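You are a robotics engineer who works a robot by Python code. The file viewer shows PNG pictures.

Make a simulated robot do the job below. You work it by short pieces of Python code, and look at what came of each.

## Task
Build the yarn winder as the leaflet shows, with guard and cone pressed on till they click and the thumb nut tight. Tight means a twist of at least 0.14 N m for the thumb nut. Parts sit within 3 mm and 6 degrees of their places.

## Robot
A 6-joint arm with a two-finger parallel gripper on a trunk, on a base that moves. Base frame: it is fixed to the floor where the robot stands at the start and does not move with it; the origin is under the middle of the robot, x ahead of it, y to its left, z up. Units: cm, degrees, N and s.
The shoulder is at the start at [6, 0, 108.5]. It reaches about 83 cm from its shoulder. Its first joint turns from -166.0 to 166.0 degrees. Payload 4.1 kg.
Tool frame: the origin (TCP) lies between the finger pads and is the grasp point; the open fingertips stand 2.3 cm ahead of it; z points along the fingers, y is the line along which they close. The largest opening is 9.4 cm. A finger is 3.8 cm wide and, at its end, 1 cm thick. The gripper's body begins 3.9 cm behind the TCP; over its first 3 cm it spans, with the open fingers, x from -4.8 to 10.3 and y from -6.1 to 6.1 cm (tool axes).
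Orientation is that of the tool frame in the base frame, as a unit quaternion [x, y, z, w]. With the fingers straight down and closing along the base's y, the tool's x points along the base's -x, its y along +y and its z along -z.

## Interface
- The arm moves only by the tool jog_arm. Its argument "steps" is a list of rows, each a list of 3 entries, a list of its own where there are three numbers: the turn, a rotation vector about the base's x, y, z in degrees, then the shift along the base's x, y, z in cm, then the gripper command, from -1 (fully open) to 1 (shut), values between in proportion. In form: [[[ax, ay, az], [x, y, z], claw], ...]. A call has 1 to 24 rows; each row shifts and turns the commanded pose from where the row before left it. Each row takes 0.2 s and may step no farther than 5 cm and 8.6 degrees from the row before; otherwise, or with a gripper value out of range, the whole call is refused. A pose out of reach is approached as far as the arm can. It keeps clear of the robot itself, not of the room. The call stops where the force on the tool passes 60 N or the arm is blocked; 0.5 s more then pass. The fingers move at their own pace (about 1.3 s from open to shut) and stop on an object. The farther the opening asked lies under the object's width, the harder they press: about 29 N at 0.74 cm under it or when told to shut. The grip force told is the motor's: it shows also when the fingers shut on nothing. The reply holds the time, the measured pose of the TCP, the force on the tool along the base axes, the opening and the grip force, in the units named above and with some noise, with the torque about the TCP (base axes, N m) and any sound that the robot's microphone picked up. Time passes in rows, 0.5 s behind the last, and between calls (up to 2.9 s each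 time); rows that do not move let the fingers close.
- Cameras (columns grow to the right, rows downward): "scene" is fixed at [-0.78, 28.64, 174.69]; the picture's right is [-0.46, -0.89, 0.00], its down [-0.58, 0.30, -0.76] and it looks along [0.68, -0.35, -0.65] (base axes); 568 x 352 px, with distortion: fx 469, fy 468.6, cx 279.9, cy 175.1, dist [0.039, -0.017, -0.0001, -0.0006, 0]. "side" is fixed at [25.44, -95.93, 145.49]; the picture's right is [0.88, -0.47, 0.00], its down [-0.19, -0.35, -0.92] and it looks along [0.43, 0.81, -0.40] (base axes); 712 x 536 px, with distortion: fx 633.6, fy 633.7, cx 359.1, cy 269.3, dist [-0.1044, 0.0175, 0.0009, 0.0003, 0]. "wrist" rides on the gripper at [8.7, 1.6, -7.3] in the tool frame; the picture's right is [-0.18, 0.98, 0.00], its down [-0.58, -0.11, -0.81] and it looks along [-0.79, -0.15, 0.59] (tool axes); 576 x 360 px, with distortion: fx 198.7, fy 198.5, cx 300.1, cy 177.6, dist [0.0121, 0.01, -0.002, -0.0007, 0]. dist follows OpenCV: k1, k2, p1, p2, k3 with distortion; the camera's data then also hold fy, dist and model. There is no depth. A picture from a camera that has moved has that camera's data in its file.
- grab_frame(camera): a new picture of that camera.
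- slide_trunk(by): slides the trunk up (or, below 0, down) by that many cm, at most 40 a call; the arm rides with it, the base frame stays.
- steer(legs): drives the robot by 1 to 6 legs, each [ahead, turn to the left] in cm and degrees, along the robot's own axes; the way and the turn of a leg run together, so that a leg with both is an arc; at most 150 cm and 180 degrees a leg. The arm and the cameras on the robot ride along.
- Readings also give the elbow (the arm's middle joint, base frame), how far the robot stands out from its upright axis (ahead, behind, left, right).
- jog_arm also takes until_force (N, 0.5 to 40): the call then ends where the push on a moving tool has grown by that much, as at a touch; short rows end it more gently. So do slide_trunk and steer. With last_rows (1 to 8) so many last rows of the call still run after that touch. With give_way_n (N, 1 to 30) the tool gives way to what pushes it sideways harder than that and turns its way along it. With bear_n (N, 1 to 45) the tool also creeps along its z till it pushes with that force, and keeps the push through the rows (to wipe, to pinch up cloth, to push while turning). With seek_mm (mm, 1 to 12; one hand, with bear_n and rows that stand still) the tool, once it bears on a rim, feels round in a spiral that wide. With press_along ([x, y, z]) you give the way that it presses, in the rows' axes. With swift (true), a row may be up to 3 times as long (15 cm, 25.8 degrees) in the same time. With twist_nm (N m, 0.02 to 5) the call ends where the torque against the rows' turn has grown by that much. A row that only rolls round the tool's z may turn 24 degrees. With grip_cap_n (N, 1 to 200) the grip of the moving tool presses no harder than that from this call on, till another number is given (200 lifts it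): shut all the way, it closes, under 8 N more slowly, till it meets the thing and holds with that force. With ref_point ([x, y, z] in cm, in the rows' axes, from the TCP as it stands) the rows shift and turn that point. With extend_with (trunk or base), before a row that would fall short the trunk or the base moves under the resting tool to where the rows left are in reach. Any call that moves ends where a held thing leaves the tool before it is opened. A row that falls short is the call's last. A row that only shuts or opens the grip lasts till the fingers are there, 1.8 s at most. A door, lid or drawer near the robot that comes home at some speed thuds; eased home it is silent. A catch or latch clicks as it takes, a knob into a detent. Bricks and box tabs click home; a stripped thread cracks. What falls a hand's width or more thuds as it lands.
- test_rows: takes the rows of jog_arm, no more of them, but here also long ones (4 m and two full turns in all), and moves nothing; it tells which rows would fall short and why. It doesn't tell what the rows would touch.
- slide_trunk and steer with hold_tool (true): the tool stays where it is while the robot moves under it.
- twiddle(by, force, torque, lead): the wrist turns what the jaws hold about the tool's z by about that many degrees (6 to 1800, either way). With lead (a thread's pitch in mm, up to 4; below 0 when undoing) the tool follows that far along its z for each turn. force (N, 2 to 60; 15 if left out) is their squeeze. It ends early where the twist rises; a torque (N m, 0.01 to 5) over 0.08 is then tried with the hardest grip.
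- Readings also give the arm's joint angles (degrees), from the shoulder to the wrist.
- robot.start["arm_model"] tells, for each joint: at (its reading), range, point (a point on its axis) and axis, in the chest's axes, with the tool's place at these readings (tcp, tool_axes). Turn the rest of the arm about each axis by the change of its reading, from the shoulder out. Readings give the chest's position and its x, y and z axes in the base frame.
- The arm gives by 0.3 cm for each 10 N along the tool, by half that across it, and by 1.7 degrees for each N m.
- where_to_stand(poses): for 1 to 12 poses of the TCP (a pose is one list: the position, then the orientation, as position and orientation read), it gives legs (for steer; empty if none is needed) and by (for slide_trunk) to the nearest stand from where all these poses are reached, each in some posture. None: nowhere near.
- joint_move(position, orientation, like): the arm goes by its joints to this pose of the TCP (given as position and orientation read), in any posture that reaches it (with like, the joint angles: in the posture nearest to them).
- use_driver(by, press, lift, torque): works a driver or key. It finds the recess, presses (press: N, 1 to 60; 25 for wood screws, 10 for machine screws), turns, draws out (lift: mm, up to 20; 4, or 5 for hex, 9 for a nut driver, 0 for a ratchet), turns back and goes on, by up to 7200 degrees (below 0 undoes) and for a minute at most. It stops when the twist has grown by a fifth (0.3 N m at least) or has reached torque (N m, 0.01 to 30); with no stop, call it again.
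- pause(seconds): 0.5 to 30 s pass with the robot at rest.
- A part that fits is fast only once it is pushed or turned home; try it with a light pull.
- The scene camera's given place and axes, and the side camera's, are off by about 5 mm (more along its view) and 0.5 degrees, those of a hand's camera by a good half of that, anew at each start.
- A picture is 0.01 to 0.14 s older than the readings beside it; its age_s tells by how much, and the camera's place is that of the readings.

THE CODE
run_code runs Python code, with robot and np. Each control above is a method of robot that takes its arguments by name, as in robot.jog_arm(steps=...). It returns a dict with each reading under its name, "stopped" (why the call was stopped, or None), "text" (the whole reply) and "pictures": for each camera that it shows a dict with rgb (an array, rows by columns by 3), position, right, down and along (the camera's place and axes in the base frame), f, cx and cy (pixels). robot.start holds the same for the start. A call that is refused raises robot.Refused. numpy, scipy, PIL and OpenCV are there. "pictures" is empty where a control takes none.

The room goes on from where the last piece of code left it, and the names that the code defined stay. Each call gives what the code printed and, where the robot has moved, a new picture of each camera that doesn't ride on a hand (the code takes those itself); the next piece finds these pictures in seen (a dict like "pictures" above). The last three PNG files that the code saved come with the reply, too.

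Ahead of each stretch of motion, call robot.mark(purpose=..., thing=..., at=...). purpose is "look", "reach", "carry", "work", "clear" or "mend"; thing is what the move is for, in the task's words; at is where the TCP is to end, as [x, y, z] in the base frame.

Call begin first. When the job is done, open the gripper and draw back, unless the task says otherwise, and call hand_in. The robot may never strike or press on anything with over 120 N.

Request:
begin()

```text
The code runs in /workdir/runs/start0.
time: 0.0
position: [19.65, -23.53, 124.81]
orientation: [0.0, 1.0, 0.001, 0.0]
wrist_force: [0.6, 0.0, -0.8]
wrist_torque: [0.01, 0.01, -0.03]
grip_width: 9.39
grip_force: 0.1
joint angles: [59.7, -18.4, 0.0, 109.0, 0.0, 89.4, -59.7]
elbow: [3.03, 5.88, 139.19]
trunk travel left (down, up): [-51.5, 7.5]
robot x, y, heading: [0.09, -0.18, -0.1]
stands out: [25.5, 25.5, 27.1, 29.7]
chest position: [0.04, -0.12, 108.51]
chest axes: [[1.0, 0.0, 0.0], [0.0, 1.0, 0.0], [0.0, 0.0, 1.0]]
at 0 s; pictures: scene, side
```

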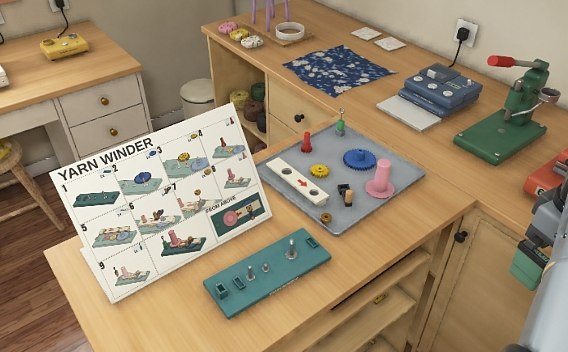

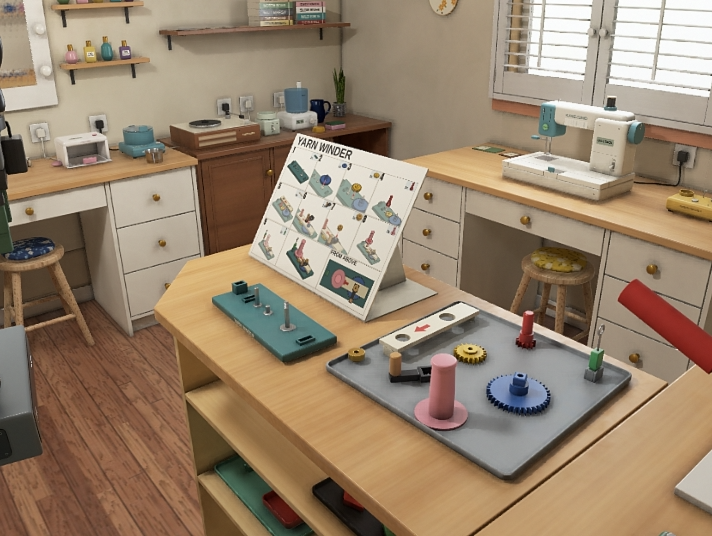

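```python
import cv2, json
from PIL import Image
st=robot.start
for k,v in st.items():
    if k not in('pictures',): print(k, v)
for n,p in st['pictures'].items():
    print(n,{k:(v if k!='rgb' else v.shape) for k,v in p.items()})
def crop(p,box,s,name):
    im=Image.fromarray(p['rgb'] if isinstance(p,dict) else p).crop(box)
    im=im.resize((int(im.width*s),int(im.height*s)),Image.LANCZOS); im.save(name)
crop(st['pictures']['scene'],(40,90,290,320),5,'a.png')
crop(st['pictures']['side'],(235,125,445,330),5,'b.png')
w=robot.grab_frame(camera='wrist')
print(w.keys())
pw=w['pictures']['wrist']
print({k:(v if k!='rgb' else v.shape) for k,v in pw.items()})
crop(pw,(0,0,576,360),2,'c.png')
```

```text
stopped None
text time: 0.0
position: [19.65, -23.53, 124.81]
orientation: [0.0, 1.0, 0.001, 0.0]
wrist_force: [0.6, 0.0, -0.8]
wrist_torque: [0.01, 0.01, -0.03]
grip_width: 9.39
grip_force: 0.1
joint angles: [59.7, -18.4, 0.0, 109.0, 0.0, 89.4, -59.7]
elbow: [3.03, 5.88, 139.19]
trunk travel left (down, up): [-51.5, 7.5]
robot x, y, heading: [0.09, -0.18, -0.1]
stands out: [25.5, 25.5, 27.1, 29.7]
chest position: [0.04, -0.12, 108.51]
chest axes: [[1.0, 0.0, 0.0], [0.0, 1.0, 0.0], [0.0, 0.0, 1.0]]
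time 0.0
position [19.65, -23.53, 124.81]
orientation [0.0, 1.0, 0.001, 0.0]
wrist_force [0.6, 0.0, -0.8]
wrist_torque [0.01, 0.01, -0.03]
grip_width 9.39
grip_force 0.1
joint angles [59.7, -18.4, 0.0, 109.0, 0.0, 89.4, -59.7]
elbow [3.03, 5.88, 139.19]
trunk travel left (down, up) [-51.5, 7.5]
robot x, y, heading [0.09, -0.18, -0.1]
stands out [25.5, 25.5, 27.1, 29.7]
chest position [0.04, -0.12, 108.51]
chest axes [[1.0, 0.0, 0.0], [0.0, 1.0, 0.0], [0.0, 0.0, 1.0]]
arm_model {'at': [59.7, -18.43, 0.0, 108.98, 0.0, 89.45, -59.7], 'range': [[-164.0, 164.0], [-84.0, 118.0], [0.0, 0.0], [2.0, 147.0], [-164.0, 164.0], [-115.0, 115.0], [-172.0, 172.0]], 'point': [[6.0, 0.0, -16.08], [6.0, 0.0, 0.01], [4.51, 2.55, 8.89], [2.76, 5.55, 30.77], [8.22, -3.79, 34.29], [19.77, -23.56, 34.07], [19.77, -23.56, 27.07]], 'axis': [[0.0, 0.0, -1.0], [0.8634, 0.5045, 0.0], [0.0, 0.0, 0.0], [0.8634, 0.5045, 0.0], [0.5045, -0.8634, -0.0097], [0.8634, 0.5045, -0.0001], [-0.0001, -0.0001, -1.0]], 'slides': [False, False, False, False, False, False, False], 'tcp': [19.77, -23.56, 16.37], 'tool_axes': [[-1.0, 0.0, 0.0001], [0.0, 1.0, -0.0001], [-0.0001, -0.0001, -1.0]]}
scene {'position': array([ -0.78,  28.64, 174.69]), 'right': array([-0.4552, -0.8904,  0.    ]), 'down': array([-0.5779,  0.2954, -0.7608]), 'along': array([ 0.6774, -0.3463, -0.649 ]), 'f': 469.0, 'cx': 279.9, 'cy': 175.1, 'fy': 468.6, 'dist': array([ 0.039 , -0.017 , -0.0001, -0.0006,  0.    ]), 'model': 'radial', 'age_s': 0.096, 'rgb': (352, 568, 3)}
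wrist {'position': array([ 11.09, -21.96, 132.13]), 'right': array([ 0.1843,  0.9829, -0.0019]), 'down': array([ 0.582 , -0.1076,  0.806 ]), 'along': array([ 0.792 , -0.1497, -0.5919]), 'f': 198.7, 'cx': 300.1, 'cy': 177.6, 'fy': 198.5, 'dist': array([ 0.0121,  0.01  , -0.002 , -0.0007,  0.    ]), 'model': 'radial', 'age_s': 0.033, 'rgb': (360, 576, 3)}
side {'position': array([ 25.44, -95.93, 145.49]), 'right': array([ 0.8819, -0.4714,  0.    ]), 'down': array([-0.1895, -0.3545, -0.9157]), 'along': array([ 0.4317,  0.8075, -0.402 ]), 'f': 633.6, 'cx': 359.1, 'cy': 269.3, 'fy': 633.7, 'dist': array([-0.1044,  0.0175,  0.0009,  0.0003,  0.    ]), 'model': 'radial', 'age_s': 0.098, 'rgb': (536, 712, 3)}
dict_keys(['stopped', 'text', 'taken', 'pictures'])
{'position': array([ 11.09, -21.96, 132.13]), 'right': array([ 0.1843,  0.9829, -0.0019]), 'down': array([ 0.582 , -0.1076,  0.806 ]), 'along': array([ 0.792 , -0.1497, -0.5919]), 'f': 198.7, 'cx': 300.1, 'cy': 177.6, 'fy': 198.5, 'dist': array([ 0.0121,  0.01  , -0.002 , -0.0007,  0.    ]), 'model': 'radial', 'age_s': 0.033, 'rgb': (360, 576, 3)}
at 0 s; pictures: a.png, b.png, c.png
```

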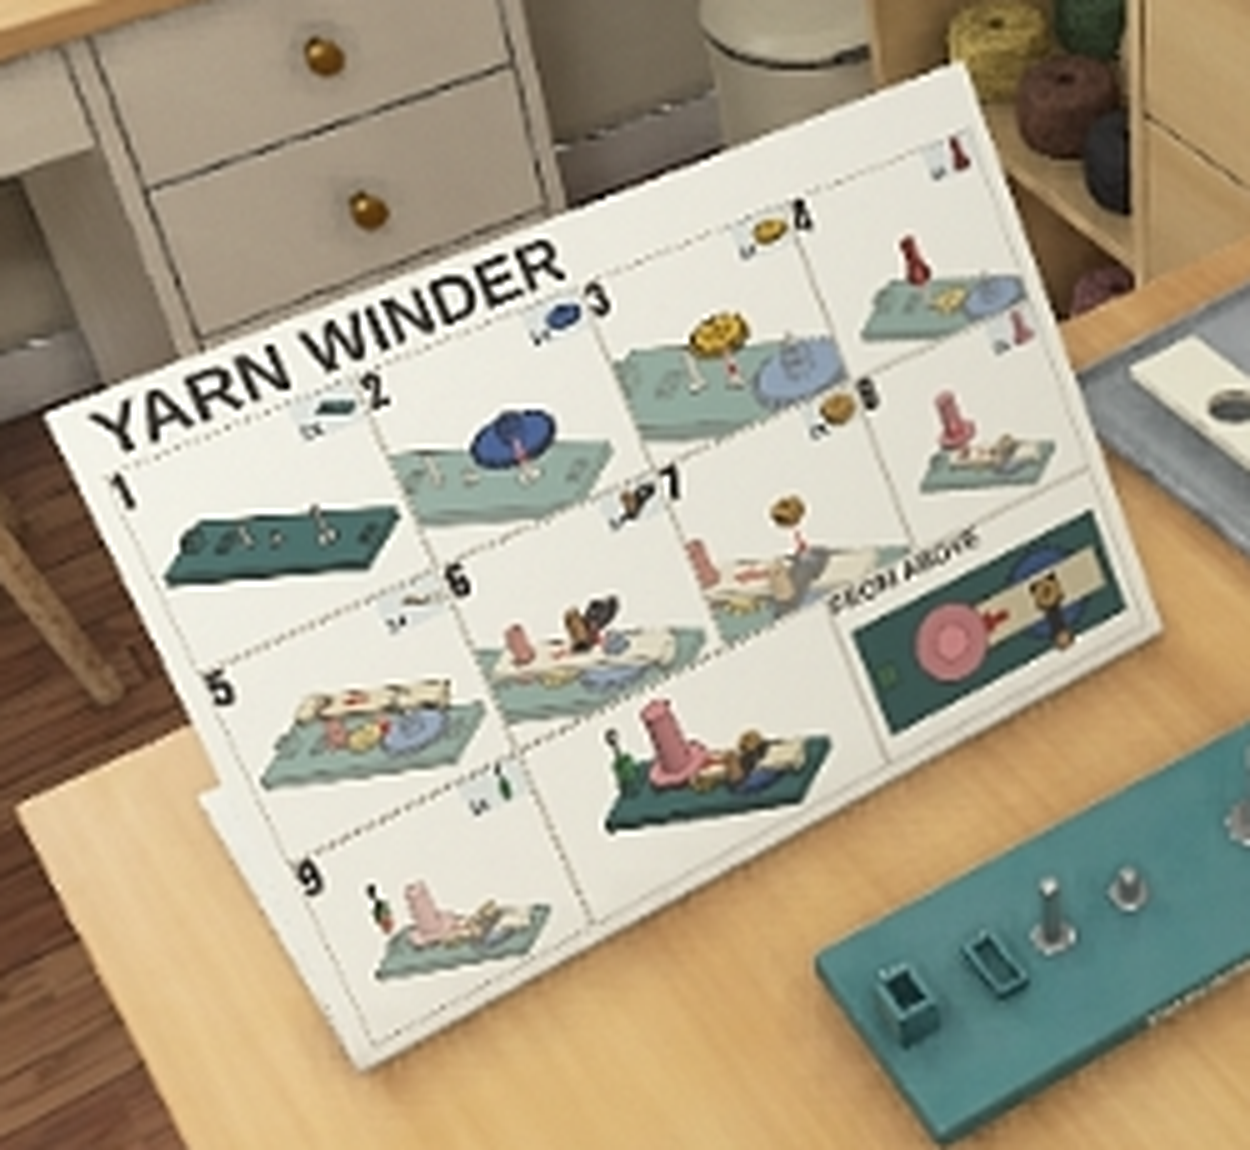

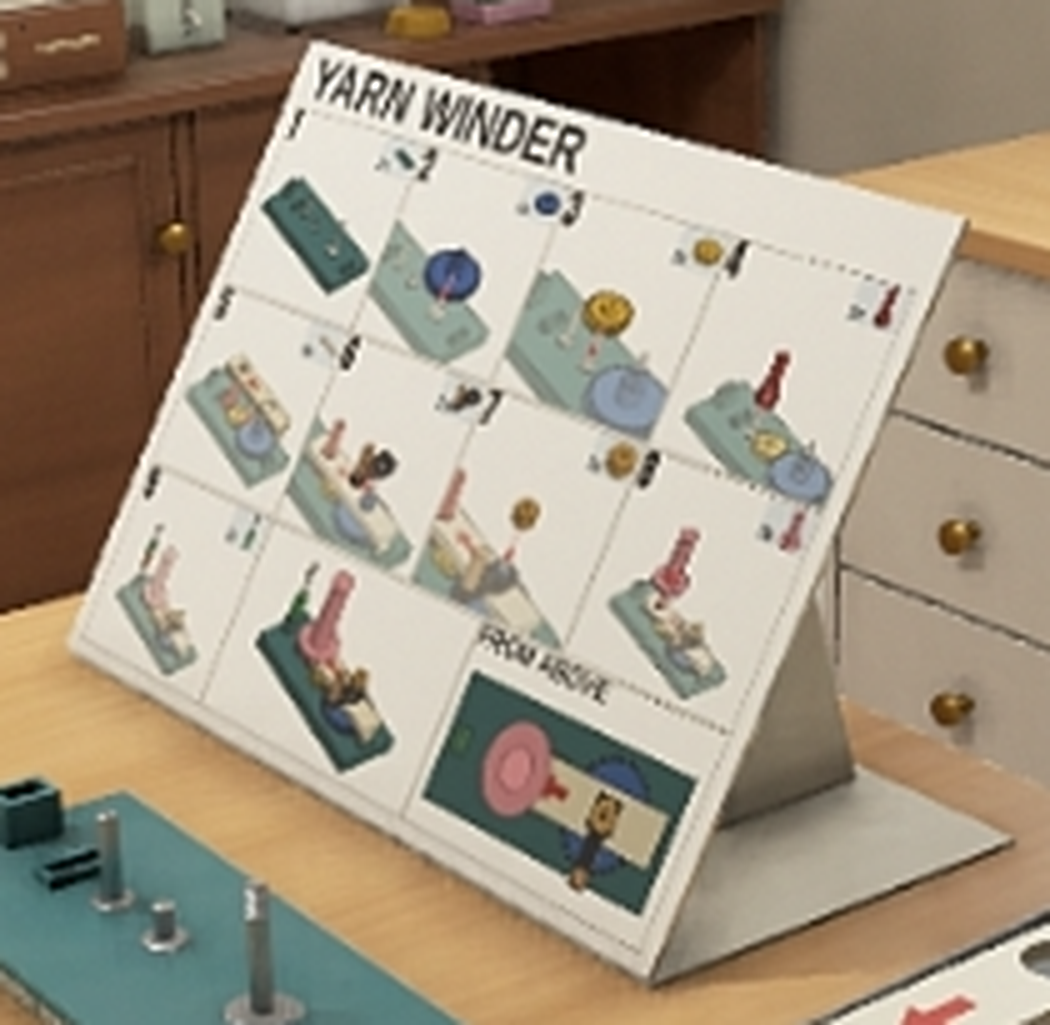

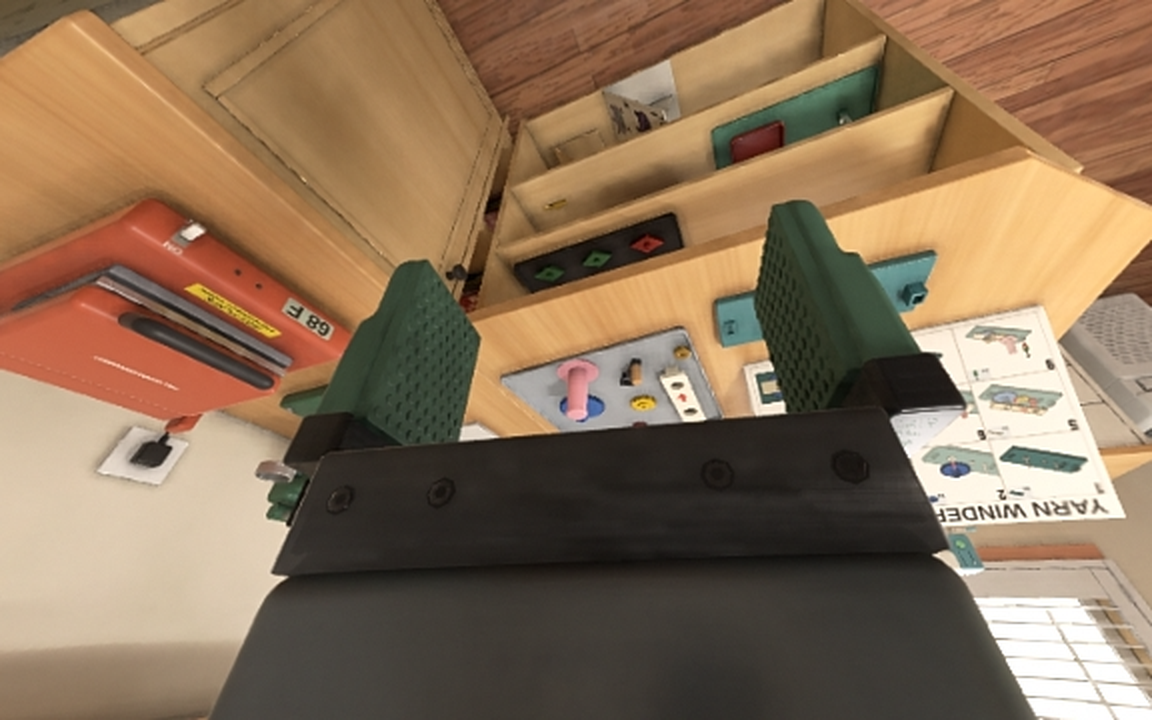

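```python
def grab(cam,n=1):
    ps=[robot.grab_frame(camera=cam)['pictures'][cam] for i in range(n)]
    p=dict(ps[-1]); p['rgb']=np.clip(np.mean([q['rgb'].astype(float) for q in ps],0)+.5,0,255).astype(np.uint8)
    return p
S0=grab('scene',8); D0=grab('side',8); W0=grab('wrist',4)
from PIL import ImageDraw
def zoom(p,box,s,name,grid=10,pts=None):
    im=Image.fromarray(p['rgb'] if isinstance(p,dict) else p).crop(box)
    im=im.resize((int(im.width*s),int(im.height*s)),Image.BICUBIC)
    d=ImageDraw.Draw(im)
    if grid:
        for x in range((box[0]//grid+1)*grid,box[2],grid):
            X=(x+.5-box[0])*s; d.line([(X,0),(X,8)],fill=(255,0,0)); d.text((X+2,8),str(x),fill=(255,0,0))
        for y in range((box[1]//grid+1)*grid,box[3],grid):
            Y=(y+.5-box[1])*s; d.line([(0,Y),(8,Y)],fill=(255,0,0)); d.text((10,Y-5),str(y),fill=(255,0,0))
    if pts is not None:
        for (x,y) in pts:
            X=(x+.5-box[0])*s;Y=(y+.5-box[1])*s
            d.ellipse([X-1.5,Y-1.5,X+1.5,Y+1.5],fill=(255,0,255))
    im.save(name)
zoom(S0,(250,100,430,240),7,'a.png')
zoom(D0,(320,290,640,485),4.5,'b.png')
zoom(D0,(205,270,345,370),9,'c.png')
```

```text
at 0 s; pictures: a.png, b.png, c.png
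```

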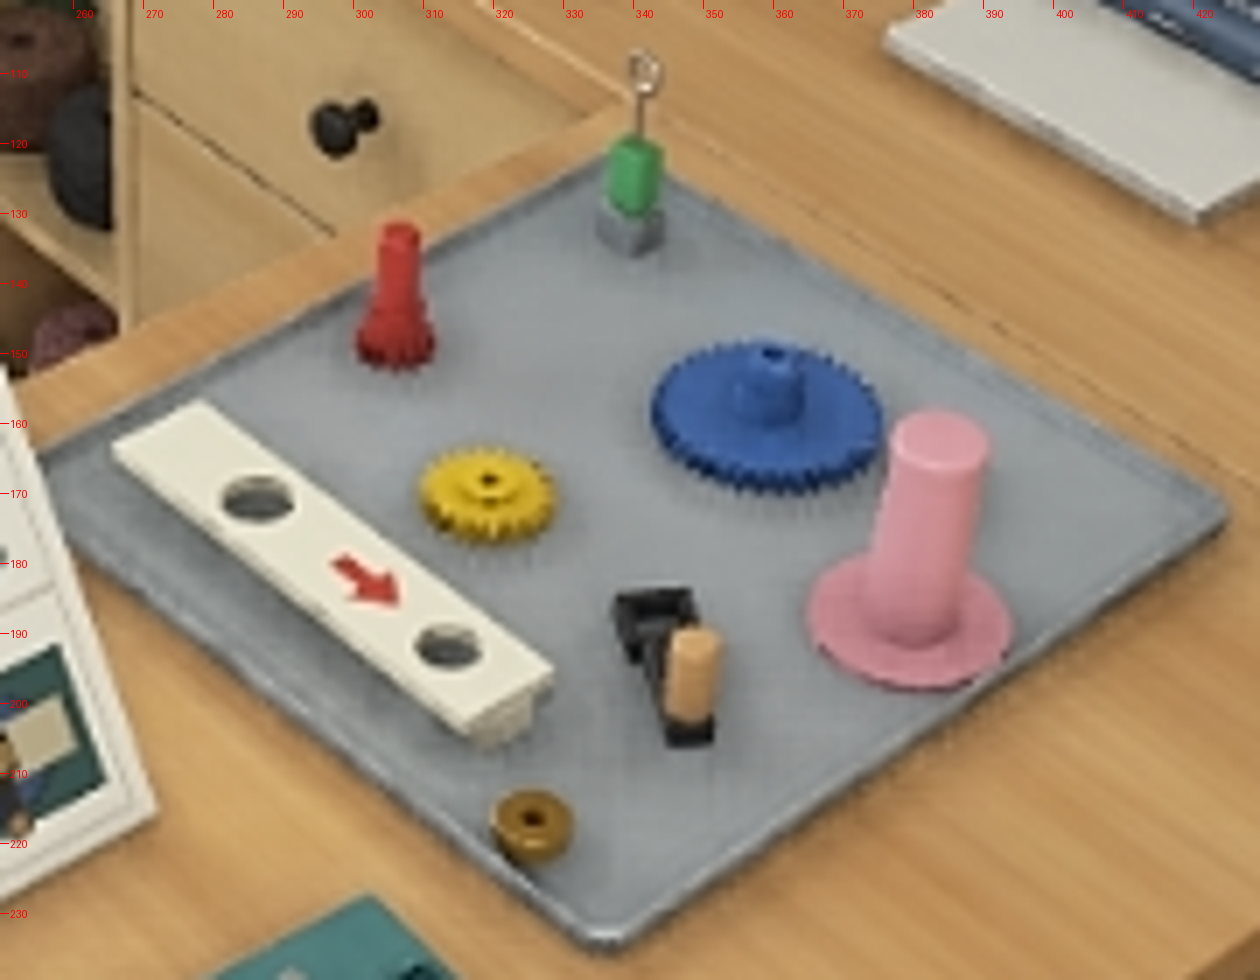

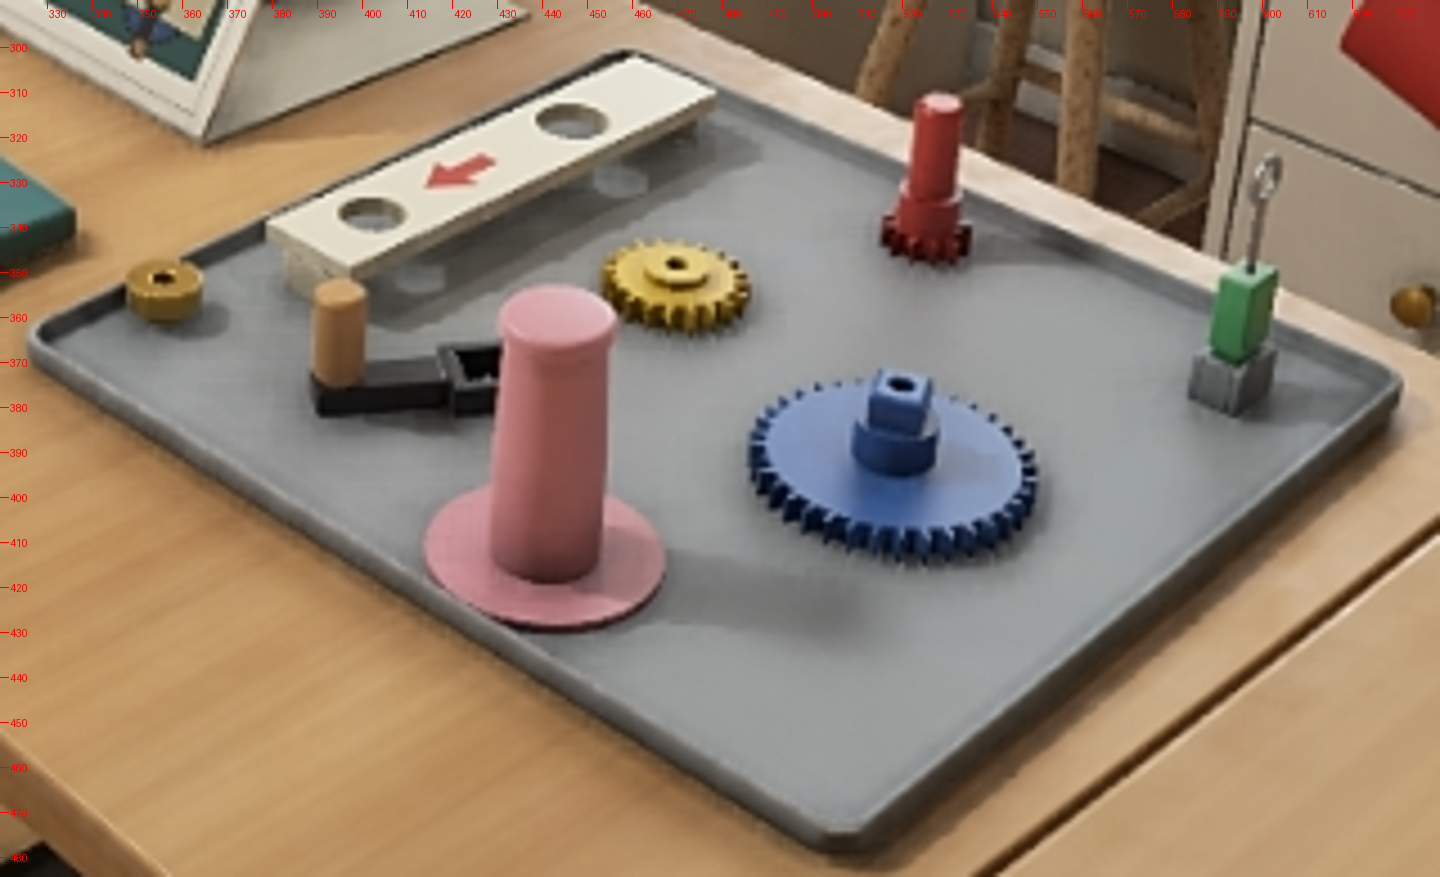

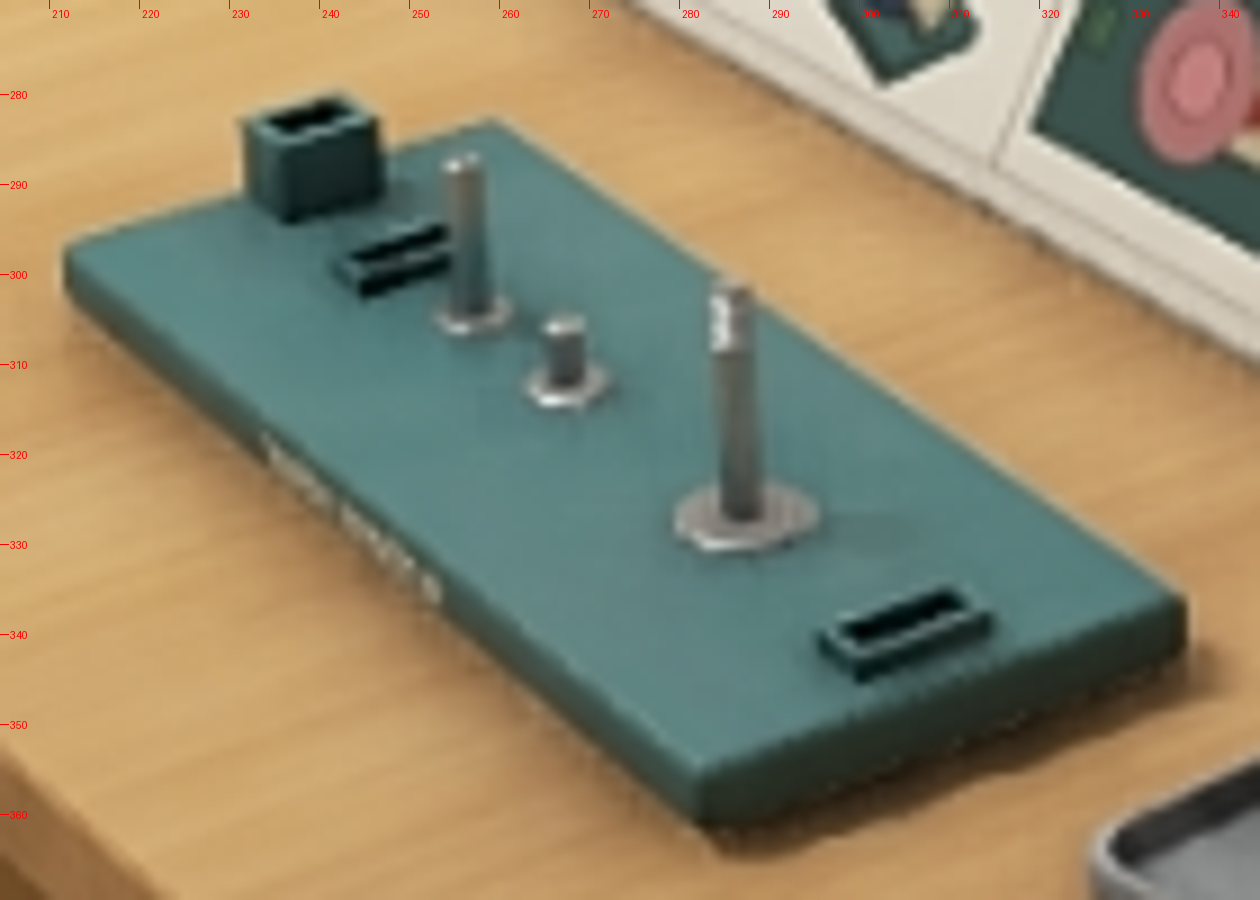

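```python
def K(p): return np.array([[p['f'],0,p['cx']],[0,p.get('fy',p['f']),p['cy']],[0,0,1.]])
def Rm(p): return np.array([p['right'],p['down'],p['along']],float)
def ray(p,uv):
    u=cv2.undistortPoints(np.array(uv,float).reshape(-1,1,2),K(p),np.array(p['dist'],float)).reshape(-1,2)
    d=np.c_[u,np.ones(len(u))]@Rm(p)
    d/=np.linalg.norm(d,axis=1)[:,None]
    return d if np.ndim(uv)>1 else d[0]
def proj(p,X):
    X1=np.array(X,float).reshape(-1,3)
    c=(X1-p['position'])@Rm(p).T
    uv=cv2.projectPoints(c,np.zeros(3),np.zeros(3),K(p),np.array(p['dist'],float))[0].reshape(-1,2)
    return uv if np.ndim(X)>1 else uv[0]
def onz(p,uv,z):
    d=ray(p,uv); t=(z-p['position'][2])/d[...,2]
    return p['position']+d*np.expand_dims(t,-1)
def tri(obs):
    A=np.zeros((3,3));b=np.zeros(3)
    for p,uv in obs:
        d=ray(p,uv);M=np.eye(3)-np.outer(d,d);A+=M;b+=M@p['position']
    X=np.linalg.solve(A,b)
    return X,[np.round(proj(p,X)-uv,2) for p,uv in obs]
np.set_printoptions(precision=2,suppress=True,linewidth=160)
zoom(S0,(195,220,340,325),9,'a.png')
src=np.float32([[49.2,172.2],[232,102],[272.3,215.6],[112,303.6]])
dst=np.float32([[0,0],[1500,0],[1500,1080],[0,1080]])
H=cv2.getPerspectiveTransform(src,dst)
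Image.fromarray(cv2.warpPerspective(S0['rgb'],H,(1500,1080),flags=cv2.INTER_CUBIC)).save('b.png')
src=np.float32([[297,133],[428,168],[365,321],[248,254]])
H=cv2.getPerspectiveTransform(src,dst)
Image.fromarray(cv2.warpPerspective(D0['rgb'],H,(1500,1080),flags=cv2.INTER_CUBIC)).save('c.png')
```

```text
at 0 s; pictures: a.png, b.png, c.png
```

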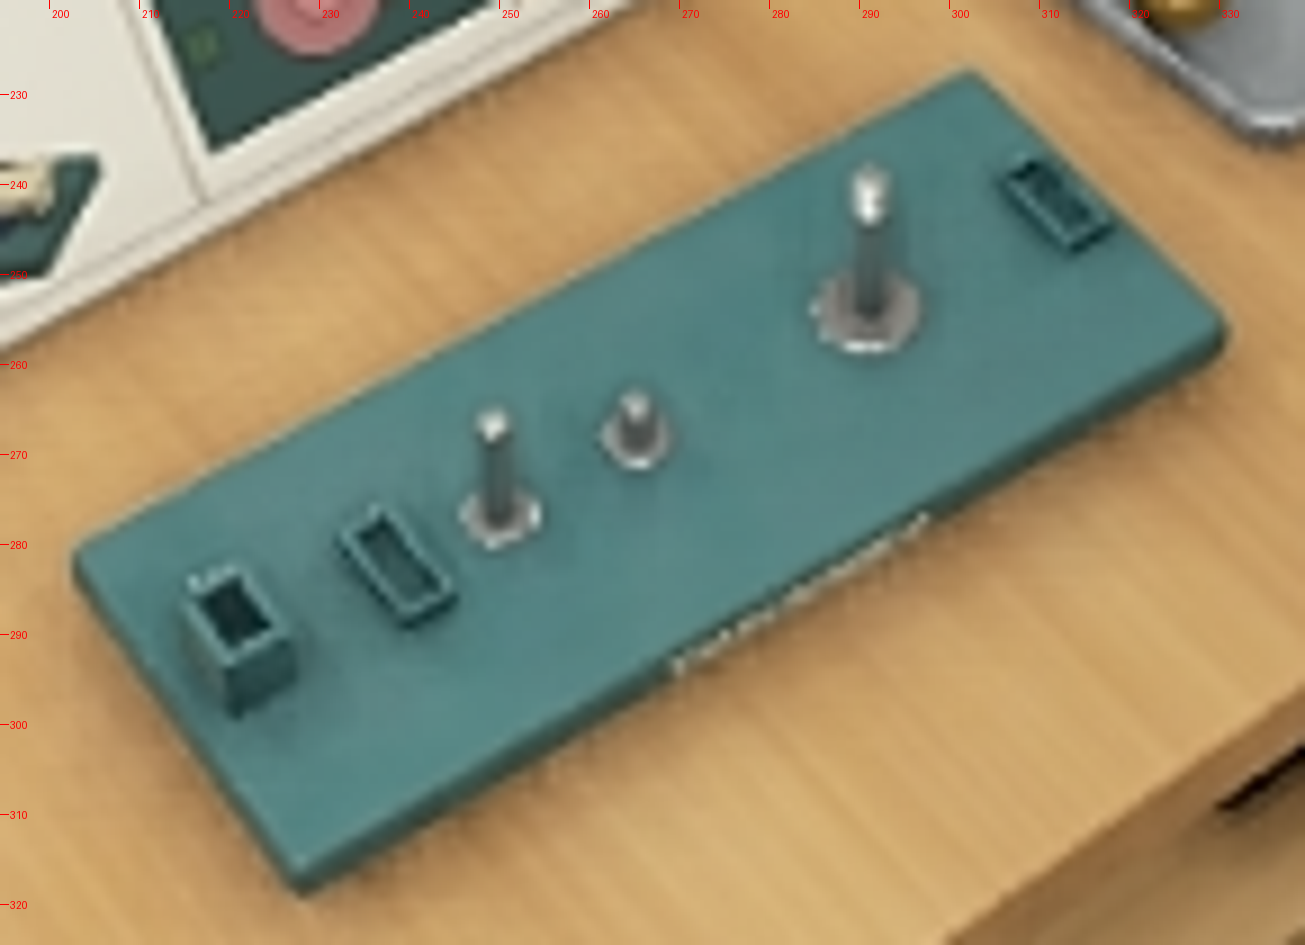

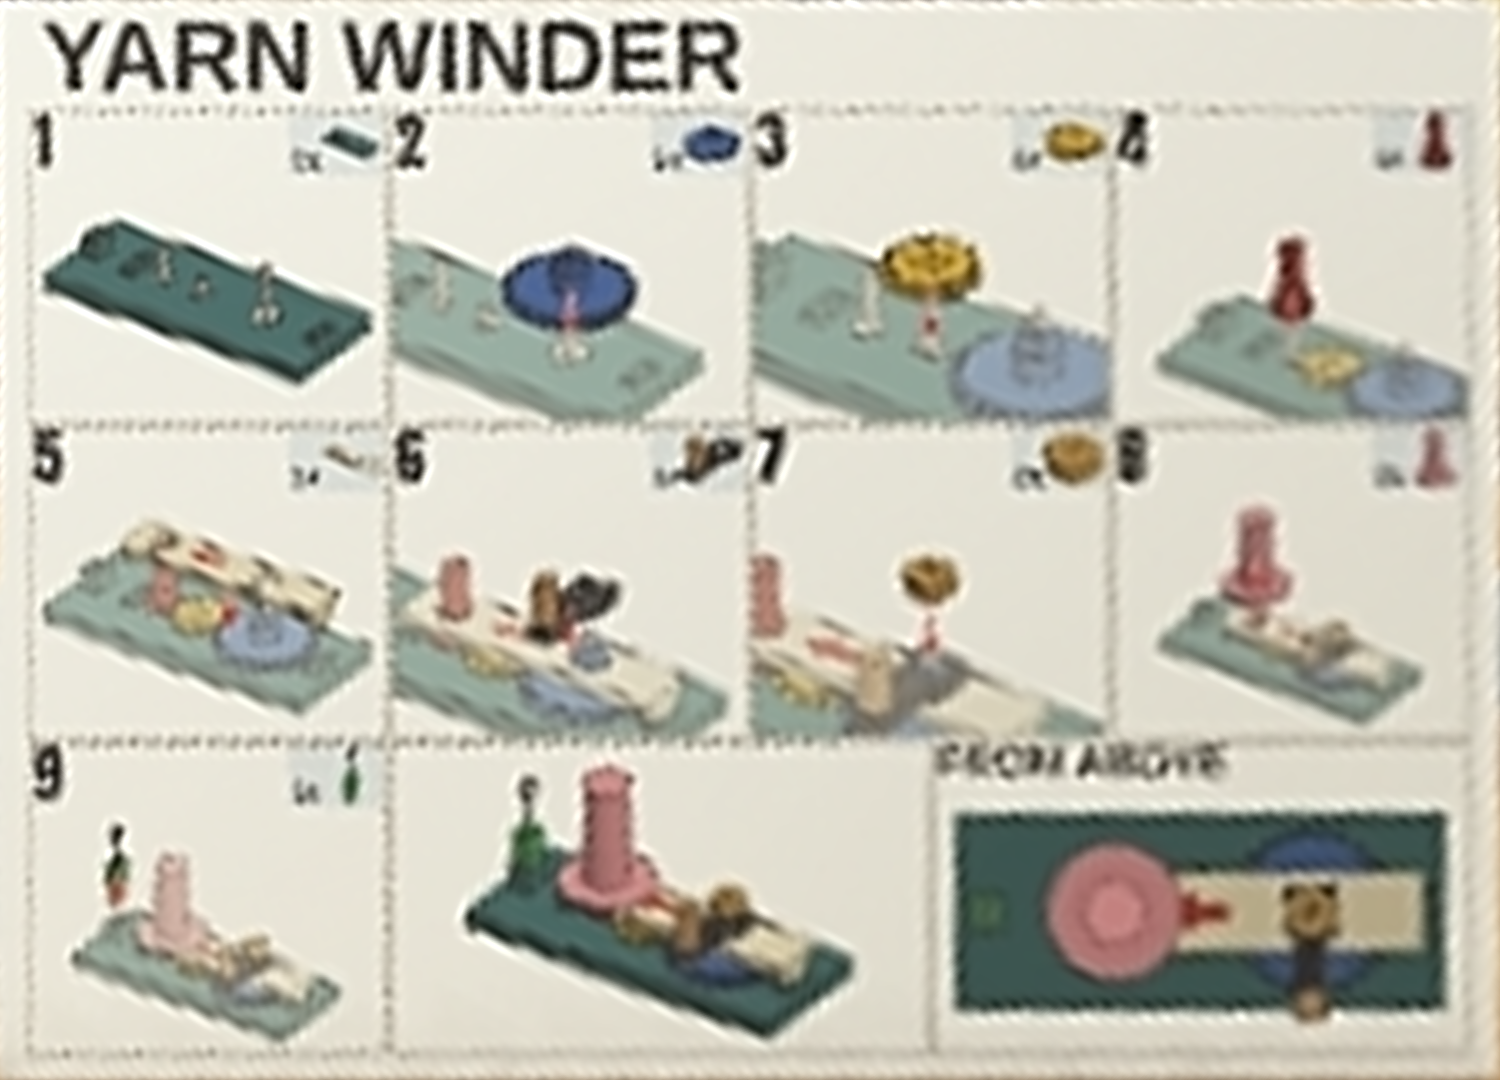

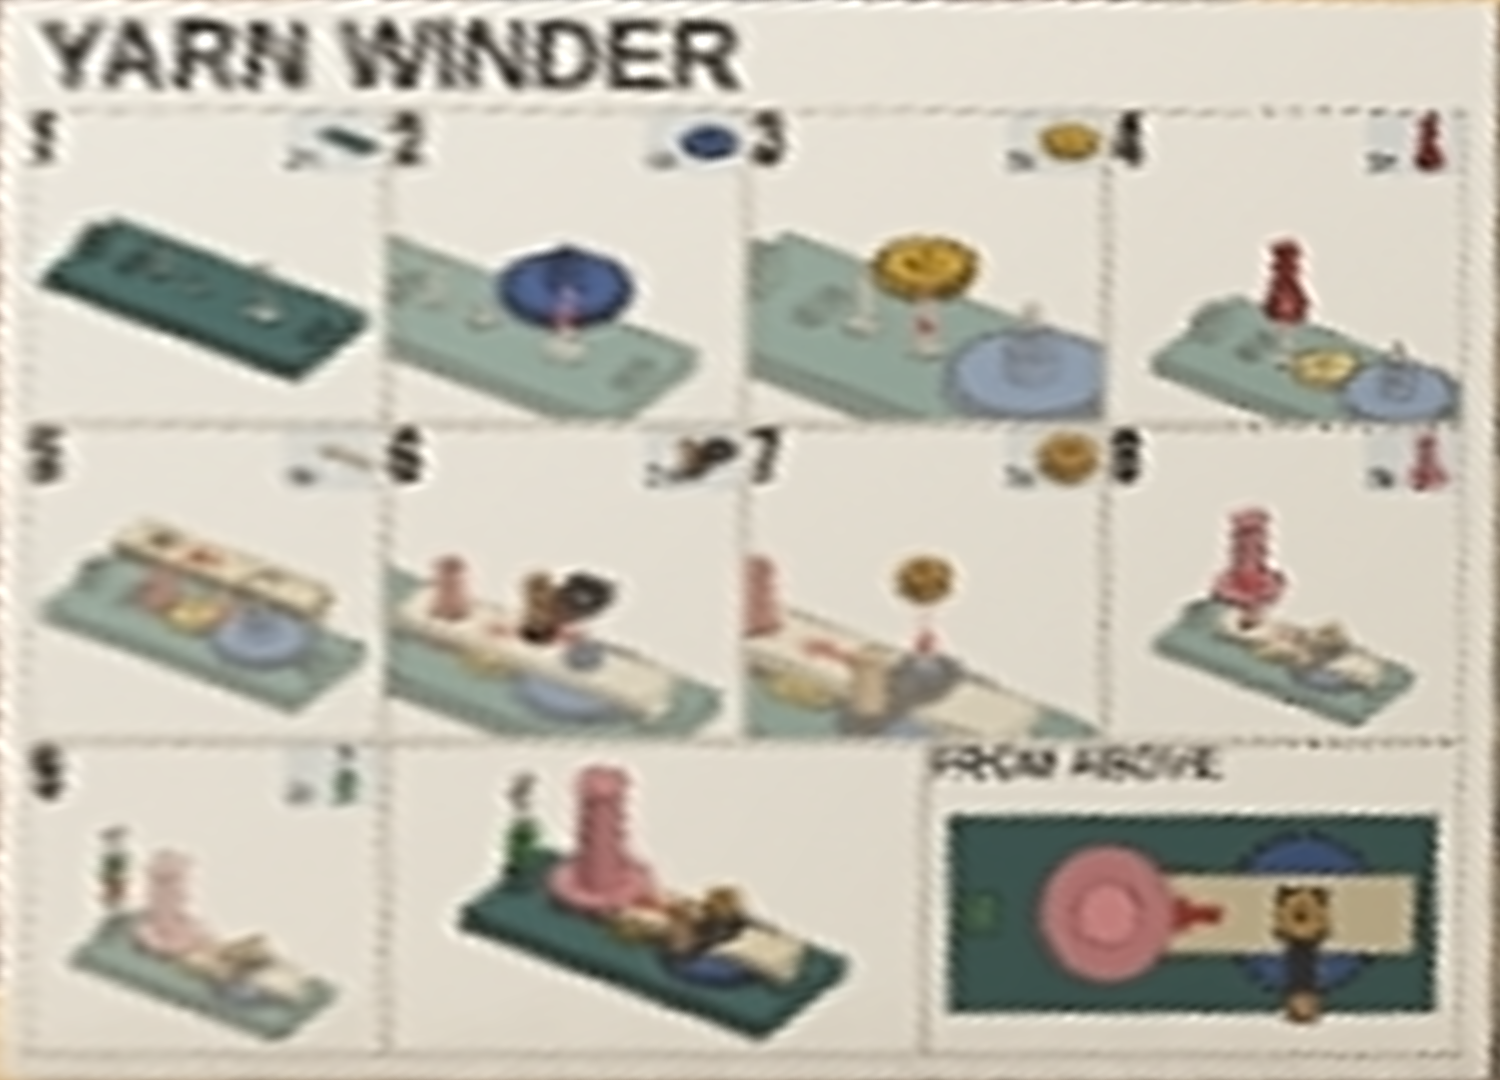

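```python
def uz(X,Y,box,s): return np.array([X/s+box[0]-.5,Y/s+box[1]-.5])
sb=lambda X,Y: uz(X,Y,(195,220),9); db=lambda X,Y: uz(X,Y,(205,270),9)
stt=lambda X,Y: uz(X,Y,(250,100),7); dt=lambda X,Y: uz(X,Y,(320,290),4.5)
OB={
'Ltop':(sb(870,178),db(733,290)),'Lfoot':(sb(868,310),db(746,515)),
'Stop':(sb(636,403),db(564,322)),'Sfoot':(sb(637,435),db(567,383)),
'Mtop':(sb(492,420),db(463,162)),'Mfoot':(sb(500,514),db(473,313)),
'sock':(sb(236,612),db(308,115)),'slotR':(sb(1056,203),db(905,618)),
'cFL':(sb(72,556),db(493,118)),'cFR':(sb(968,66),db(1190,597)),'cNR':(sb(1229,322),db(700,775)),'cNL':(sb(300,877),db(62,250)),
'bluetop':(stt(773,353),dt(901,385)),'yeltop':(stt(489,480),dt(676,264)),'redtop':(stt(400,231),dt(939,102)),
'nuttop':(stt(533,818),dt(163,277)),'conetop':(stt(940,439),dt(558,315)),'knobtop':(stt(697,641),dt(340,290)),
'ring':(stt(645,73),dt(1266,177)),'greentop':(stt(638,143),dt(1250,271)),
'gh1':(stt(257,499),dt(572,121)),'gh2':(stt(448,646),dt(371,213)),
'g1':(stt(110,448),dt(636,56)),'g2':(stt(200,399),dt(717,93)),'g3':(stt(555,668),dt(350,266)),'g4':(stt(467,724),dt(266,223)),
'tray1':(stt(605,945),dt(28,338)),'tray2':(stt(1228,505),dt(840,838)),
'lf1':([49.2,172.2],[297,133]),'lf2':([232,102],[428,168]),'lf3':([272.3,215.6],[365,321]),'lf4':([112,303.6],[248,254]),
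}
P0={}
for k,(a,b) in OB.items():
    X,r=tri([(S0,np.array(a)),(D0,np.array(b))]);P0[k]=X;print(k,X,r)
```

```text
Ltop [59.82 -5.09 97.11] [array([-0.14, -0.34]), array([-0.29,  0.37])]
Lfoot [59.81 -5.09 92.24] [array([-0.21, -0.49]), array([-0.45,  0.52])]
Stop [58.79  1.82 93.58] [array([-0.15, -0.36]), array([-0.29,  0.36])]
Sfoot [58.8   1.8  92.25] [array([-0.06, -0.13]), array([-0.08,  0.15])]
Mtop [58.26  5.75 95.67] [array([-0.02, -0.04]), array([0.01, 0.06])]
Mfoot [58.21  5.73 92.21] [array([-0.06, -0.15]), array([-0.09,  0.16])]
sock [57.11 12.76 94.09] [array([-0.06, -0.15]), array([-0.08,  0.15])]
slotR [ 60.55 -10.91  92.65] [array([-0.37, -0.84]), array([-0.85,  0.93])]
cFL [62.03 15.21 91.9 ] [array([-0.14, -0.36]), array([-0.24,  0.32])]
cFR [ 66.18 -11.53  91.98] [array([-0.17, -0.42]), array([-0.4,  0.5])]
cNR [ 55.6  -13.12  91.94] [array([-0.29, -0.6 ]), array([-0.63,  0.67])]
cNL [51.64 13.63 91.69] [array([-0.21, -0.48]), array([-0.36,  0.39])]
bluetop [ 82.21 -38.91  94.85] [array([-0.12, -0.42]), array([-0.49,  0.69])]
yeltop [ 82.91 -26.29  92.53] [array([-0.17, -0.54]), array([-0.57,  0.78])]
redtop [ 93.27 -27.96  97.35] [array([-0.08, -0.34]), array([-0.33,  0.52])]
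nuttop [ 66.28 -18.17  92.46] [array([-0.23, -0.56]), array([-0.59,  0.71])]
conetop [ 69.78 -36.92 100.09] [array([-0.17, -0.49]), array([-0.6 ,  0.79])]
knobtop [ 68.69 -26.25  95.54] [array([-0.23, -0.6 ]), array([-0.67,  0.84])]
ring [ 95.59 -40.96  99.86] [array([-0.11, -0.56]), array([-0.63,  0.93])]
greentop [ 95.62 -41.    96.29] [array([-0.1 , -0.45]), array([-0.51,  0.75])]
gh1 [ 84.86 -17.02  93.58] [array([-0.12, -0.39]), array([-0.35,  0.52])]
gh2 [ 74.27 -19.35  93.55] [array([-0.13, -0.38]), array([-0.37,  0.51])]
g1 [ 90.53 -13.45  93.41] [array([-0.17, -0.61]), array([-0.54,  0.78])]
g2 [ 91.3  -17.84  93.62] [array([-0.07, -0.24]), array([-0.21,  0.34])]
g3 [ 71.57 -22.25  93.54] [array([-0.23, -0.61]), array([-0.65,  0.82])]
g4 [ 70.61 -17.99  93.4 ] [array([-0.22, -0.58]), array([-0.58,  0.74])]
tray1 [ 61.01 -17.89  91.27] [array([-0.34, -0.75]), array([-0.83,  0.91])]
tray2 [ 69.26 -51.83  91.69] [array([-0.23, -0.55]), array([-0.85,  1.04])]
lf1 [ 80.35  36.37 116.63] [array([0.17, 0.64]), array([ 0.35, -0.46])]
lf2 [ 88.3   -4.36 116.71] [array([-0.06, -0.32]), array([-0.17,  0.37])]
lf3 [73.9  -7.34 90.84] [array([-0.2 , -0.56]), array([-0.51,  0.65])]
lf4 [65.97 33.57 90.81] [array([0.07, 0.19]), array([ 0.17, -0.11])]
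at 0 s; pictures: none, as the robot has not moved
```

```python
def ortho(p,x0,x1,y0,y1,z,s):
    # top view: image up = +x, image left = +y
    xs=np.arange(x1,x0,-1/s); ys=np.arange(y1,y0,-1/s)
    G=np.stack(np.meshgrid(xs,ys,indexing='ij'),-1)
    X=np.concatenate([G,np.full(G.shape[:2]+(1,),z)],-1).reshape(-1,3)
    c=(X-p['position'])@Rm(p).T
    xn=c[:,0]/c[:,2];yn=c[:,1]/c[:,2];r2=xn**2+yn**2;k1,k2,p1,p2,k3=p['dist']
    f=1+k1*r2+k2*r2**2
    u=(xn*f+2*p1*xn*yn+p2*(r2+2*xn**2))*p['f']+p['cx'];v=(yn*f+p1*(r2+2*yn**2)+2*p2*xn*yn)*p['fy']+p['cy']
    u[(c[:,2]<=0)|(r2>4)]=-100
    return cv2.remap(p['rgb'],u.reshape(G.shape[:2]).astype(np.float32),v.reshape(G.shape[:2]).astype(np.float32),cv2.INTER_CUBIC)
def orthoim(p,x0,x1,y0,y1,z,s,g=10,lines=True):
    im=Image.fromarray(ortho(p,x0,x1,y0,y1,z,s));d=ImageDraw.Draw(im)
    for x in np.arange(np.ceil(x0/g)*g,x1,g):
        Y=(x1-x)*s; d.line([(0,Y),(im.width if lines else 8,Y)],fill=(255,0,0)); d.text((2,Y),'%g'%x,fill=(255,0,0))
    for y in np.arange(np.ceil(y0/g)*g,y1,g):
        X=(y1-y)*s; d.line([(X,0),(X,im.height if lines else 8)],fill=(255,0,0)); d.text((X+2,2),'%g'%y,fill=(255,0,0))
    return im
orthoim(S0,-10,120,-100,50,90.7,7).save('a.png')
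orthoim(D0,-10,120,-100,50,90.7,7).save('b.png')
orthoim(W0,-30,100,-100,50,90.7,7).save('c.png')
from scipy.spatial.transform import Rotation as Rot
def qyaw(a): return (Rot.from_euler('z',a,degrees=True)*Rot.from_quat([0,1,0,0])).as_quat()
def pose(x,y,z,a=0): return [x,y,z]+[float(v) for v in qyaw(a)]
for ps in ([pose(82.2,-38.9,95),pose(59.8,-5,96)],[pose(82.2,-38.9,95),pose(59.8,-5,96),pose(93.3,-28,97)],[pose(82.2,-38.9,95),pose(57,12.8,96),pose(93.3,-28,97),pose(95.6,-41,97)]):
    print(robot.where_to_stand(poses=ps)['text'])
```

```text
legs: [[0.0, -53.1], [37.5, 0.0], [0.0, 53.1]]
by: 0.0
legs: None
by: None
legs: None
by: None
at 0 s; pictures: scene, side, a.png, b.png, c.png
```

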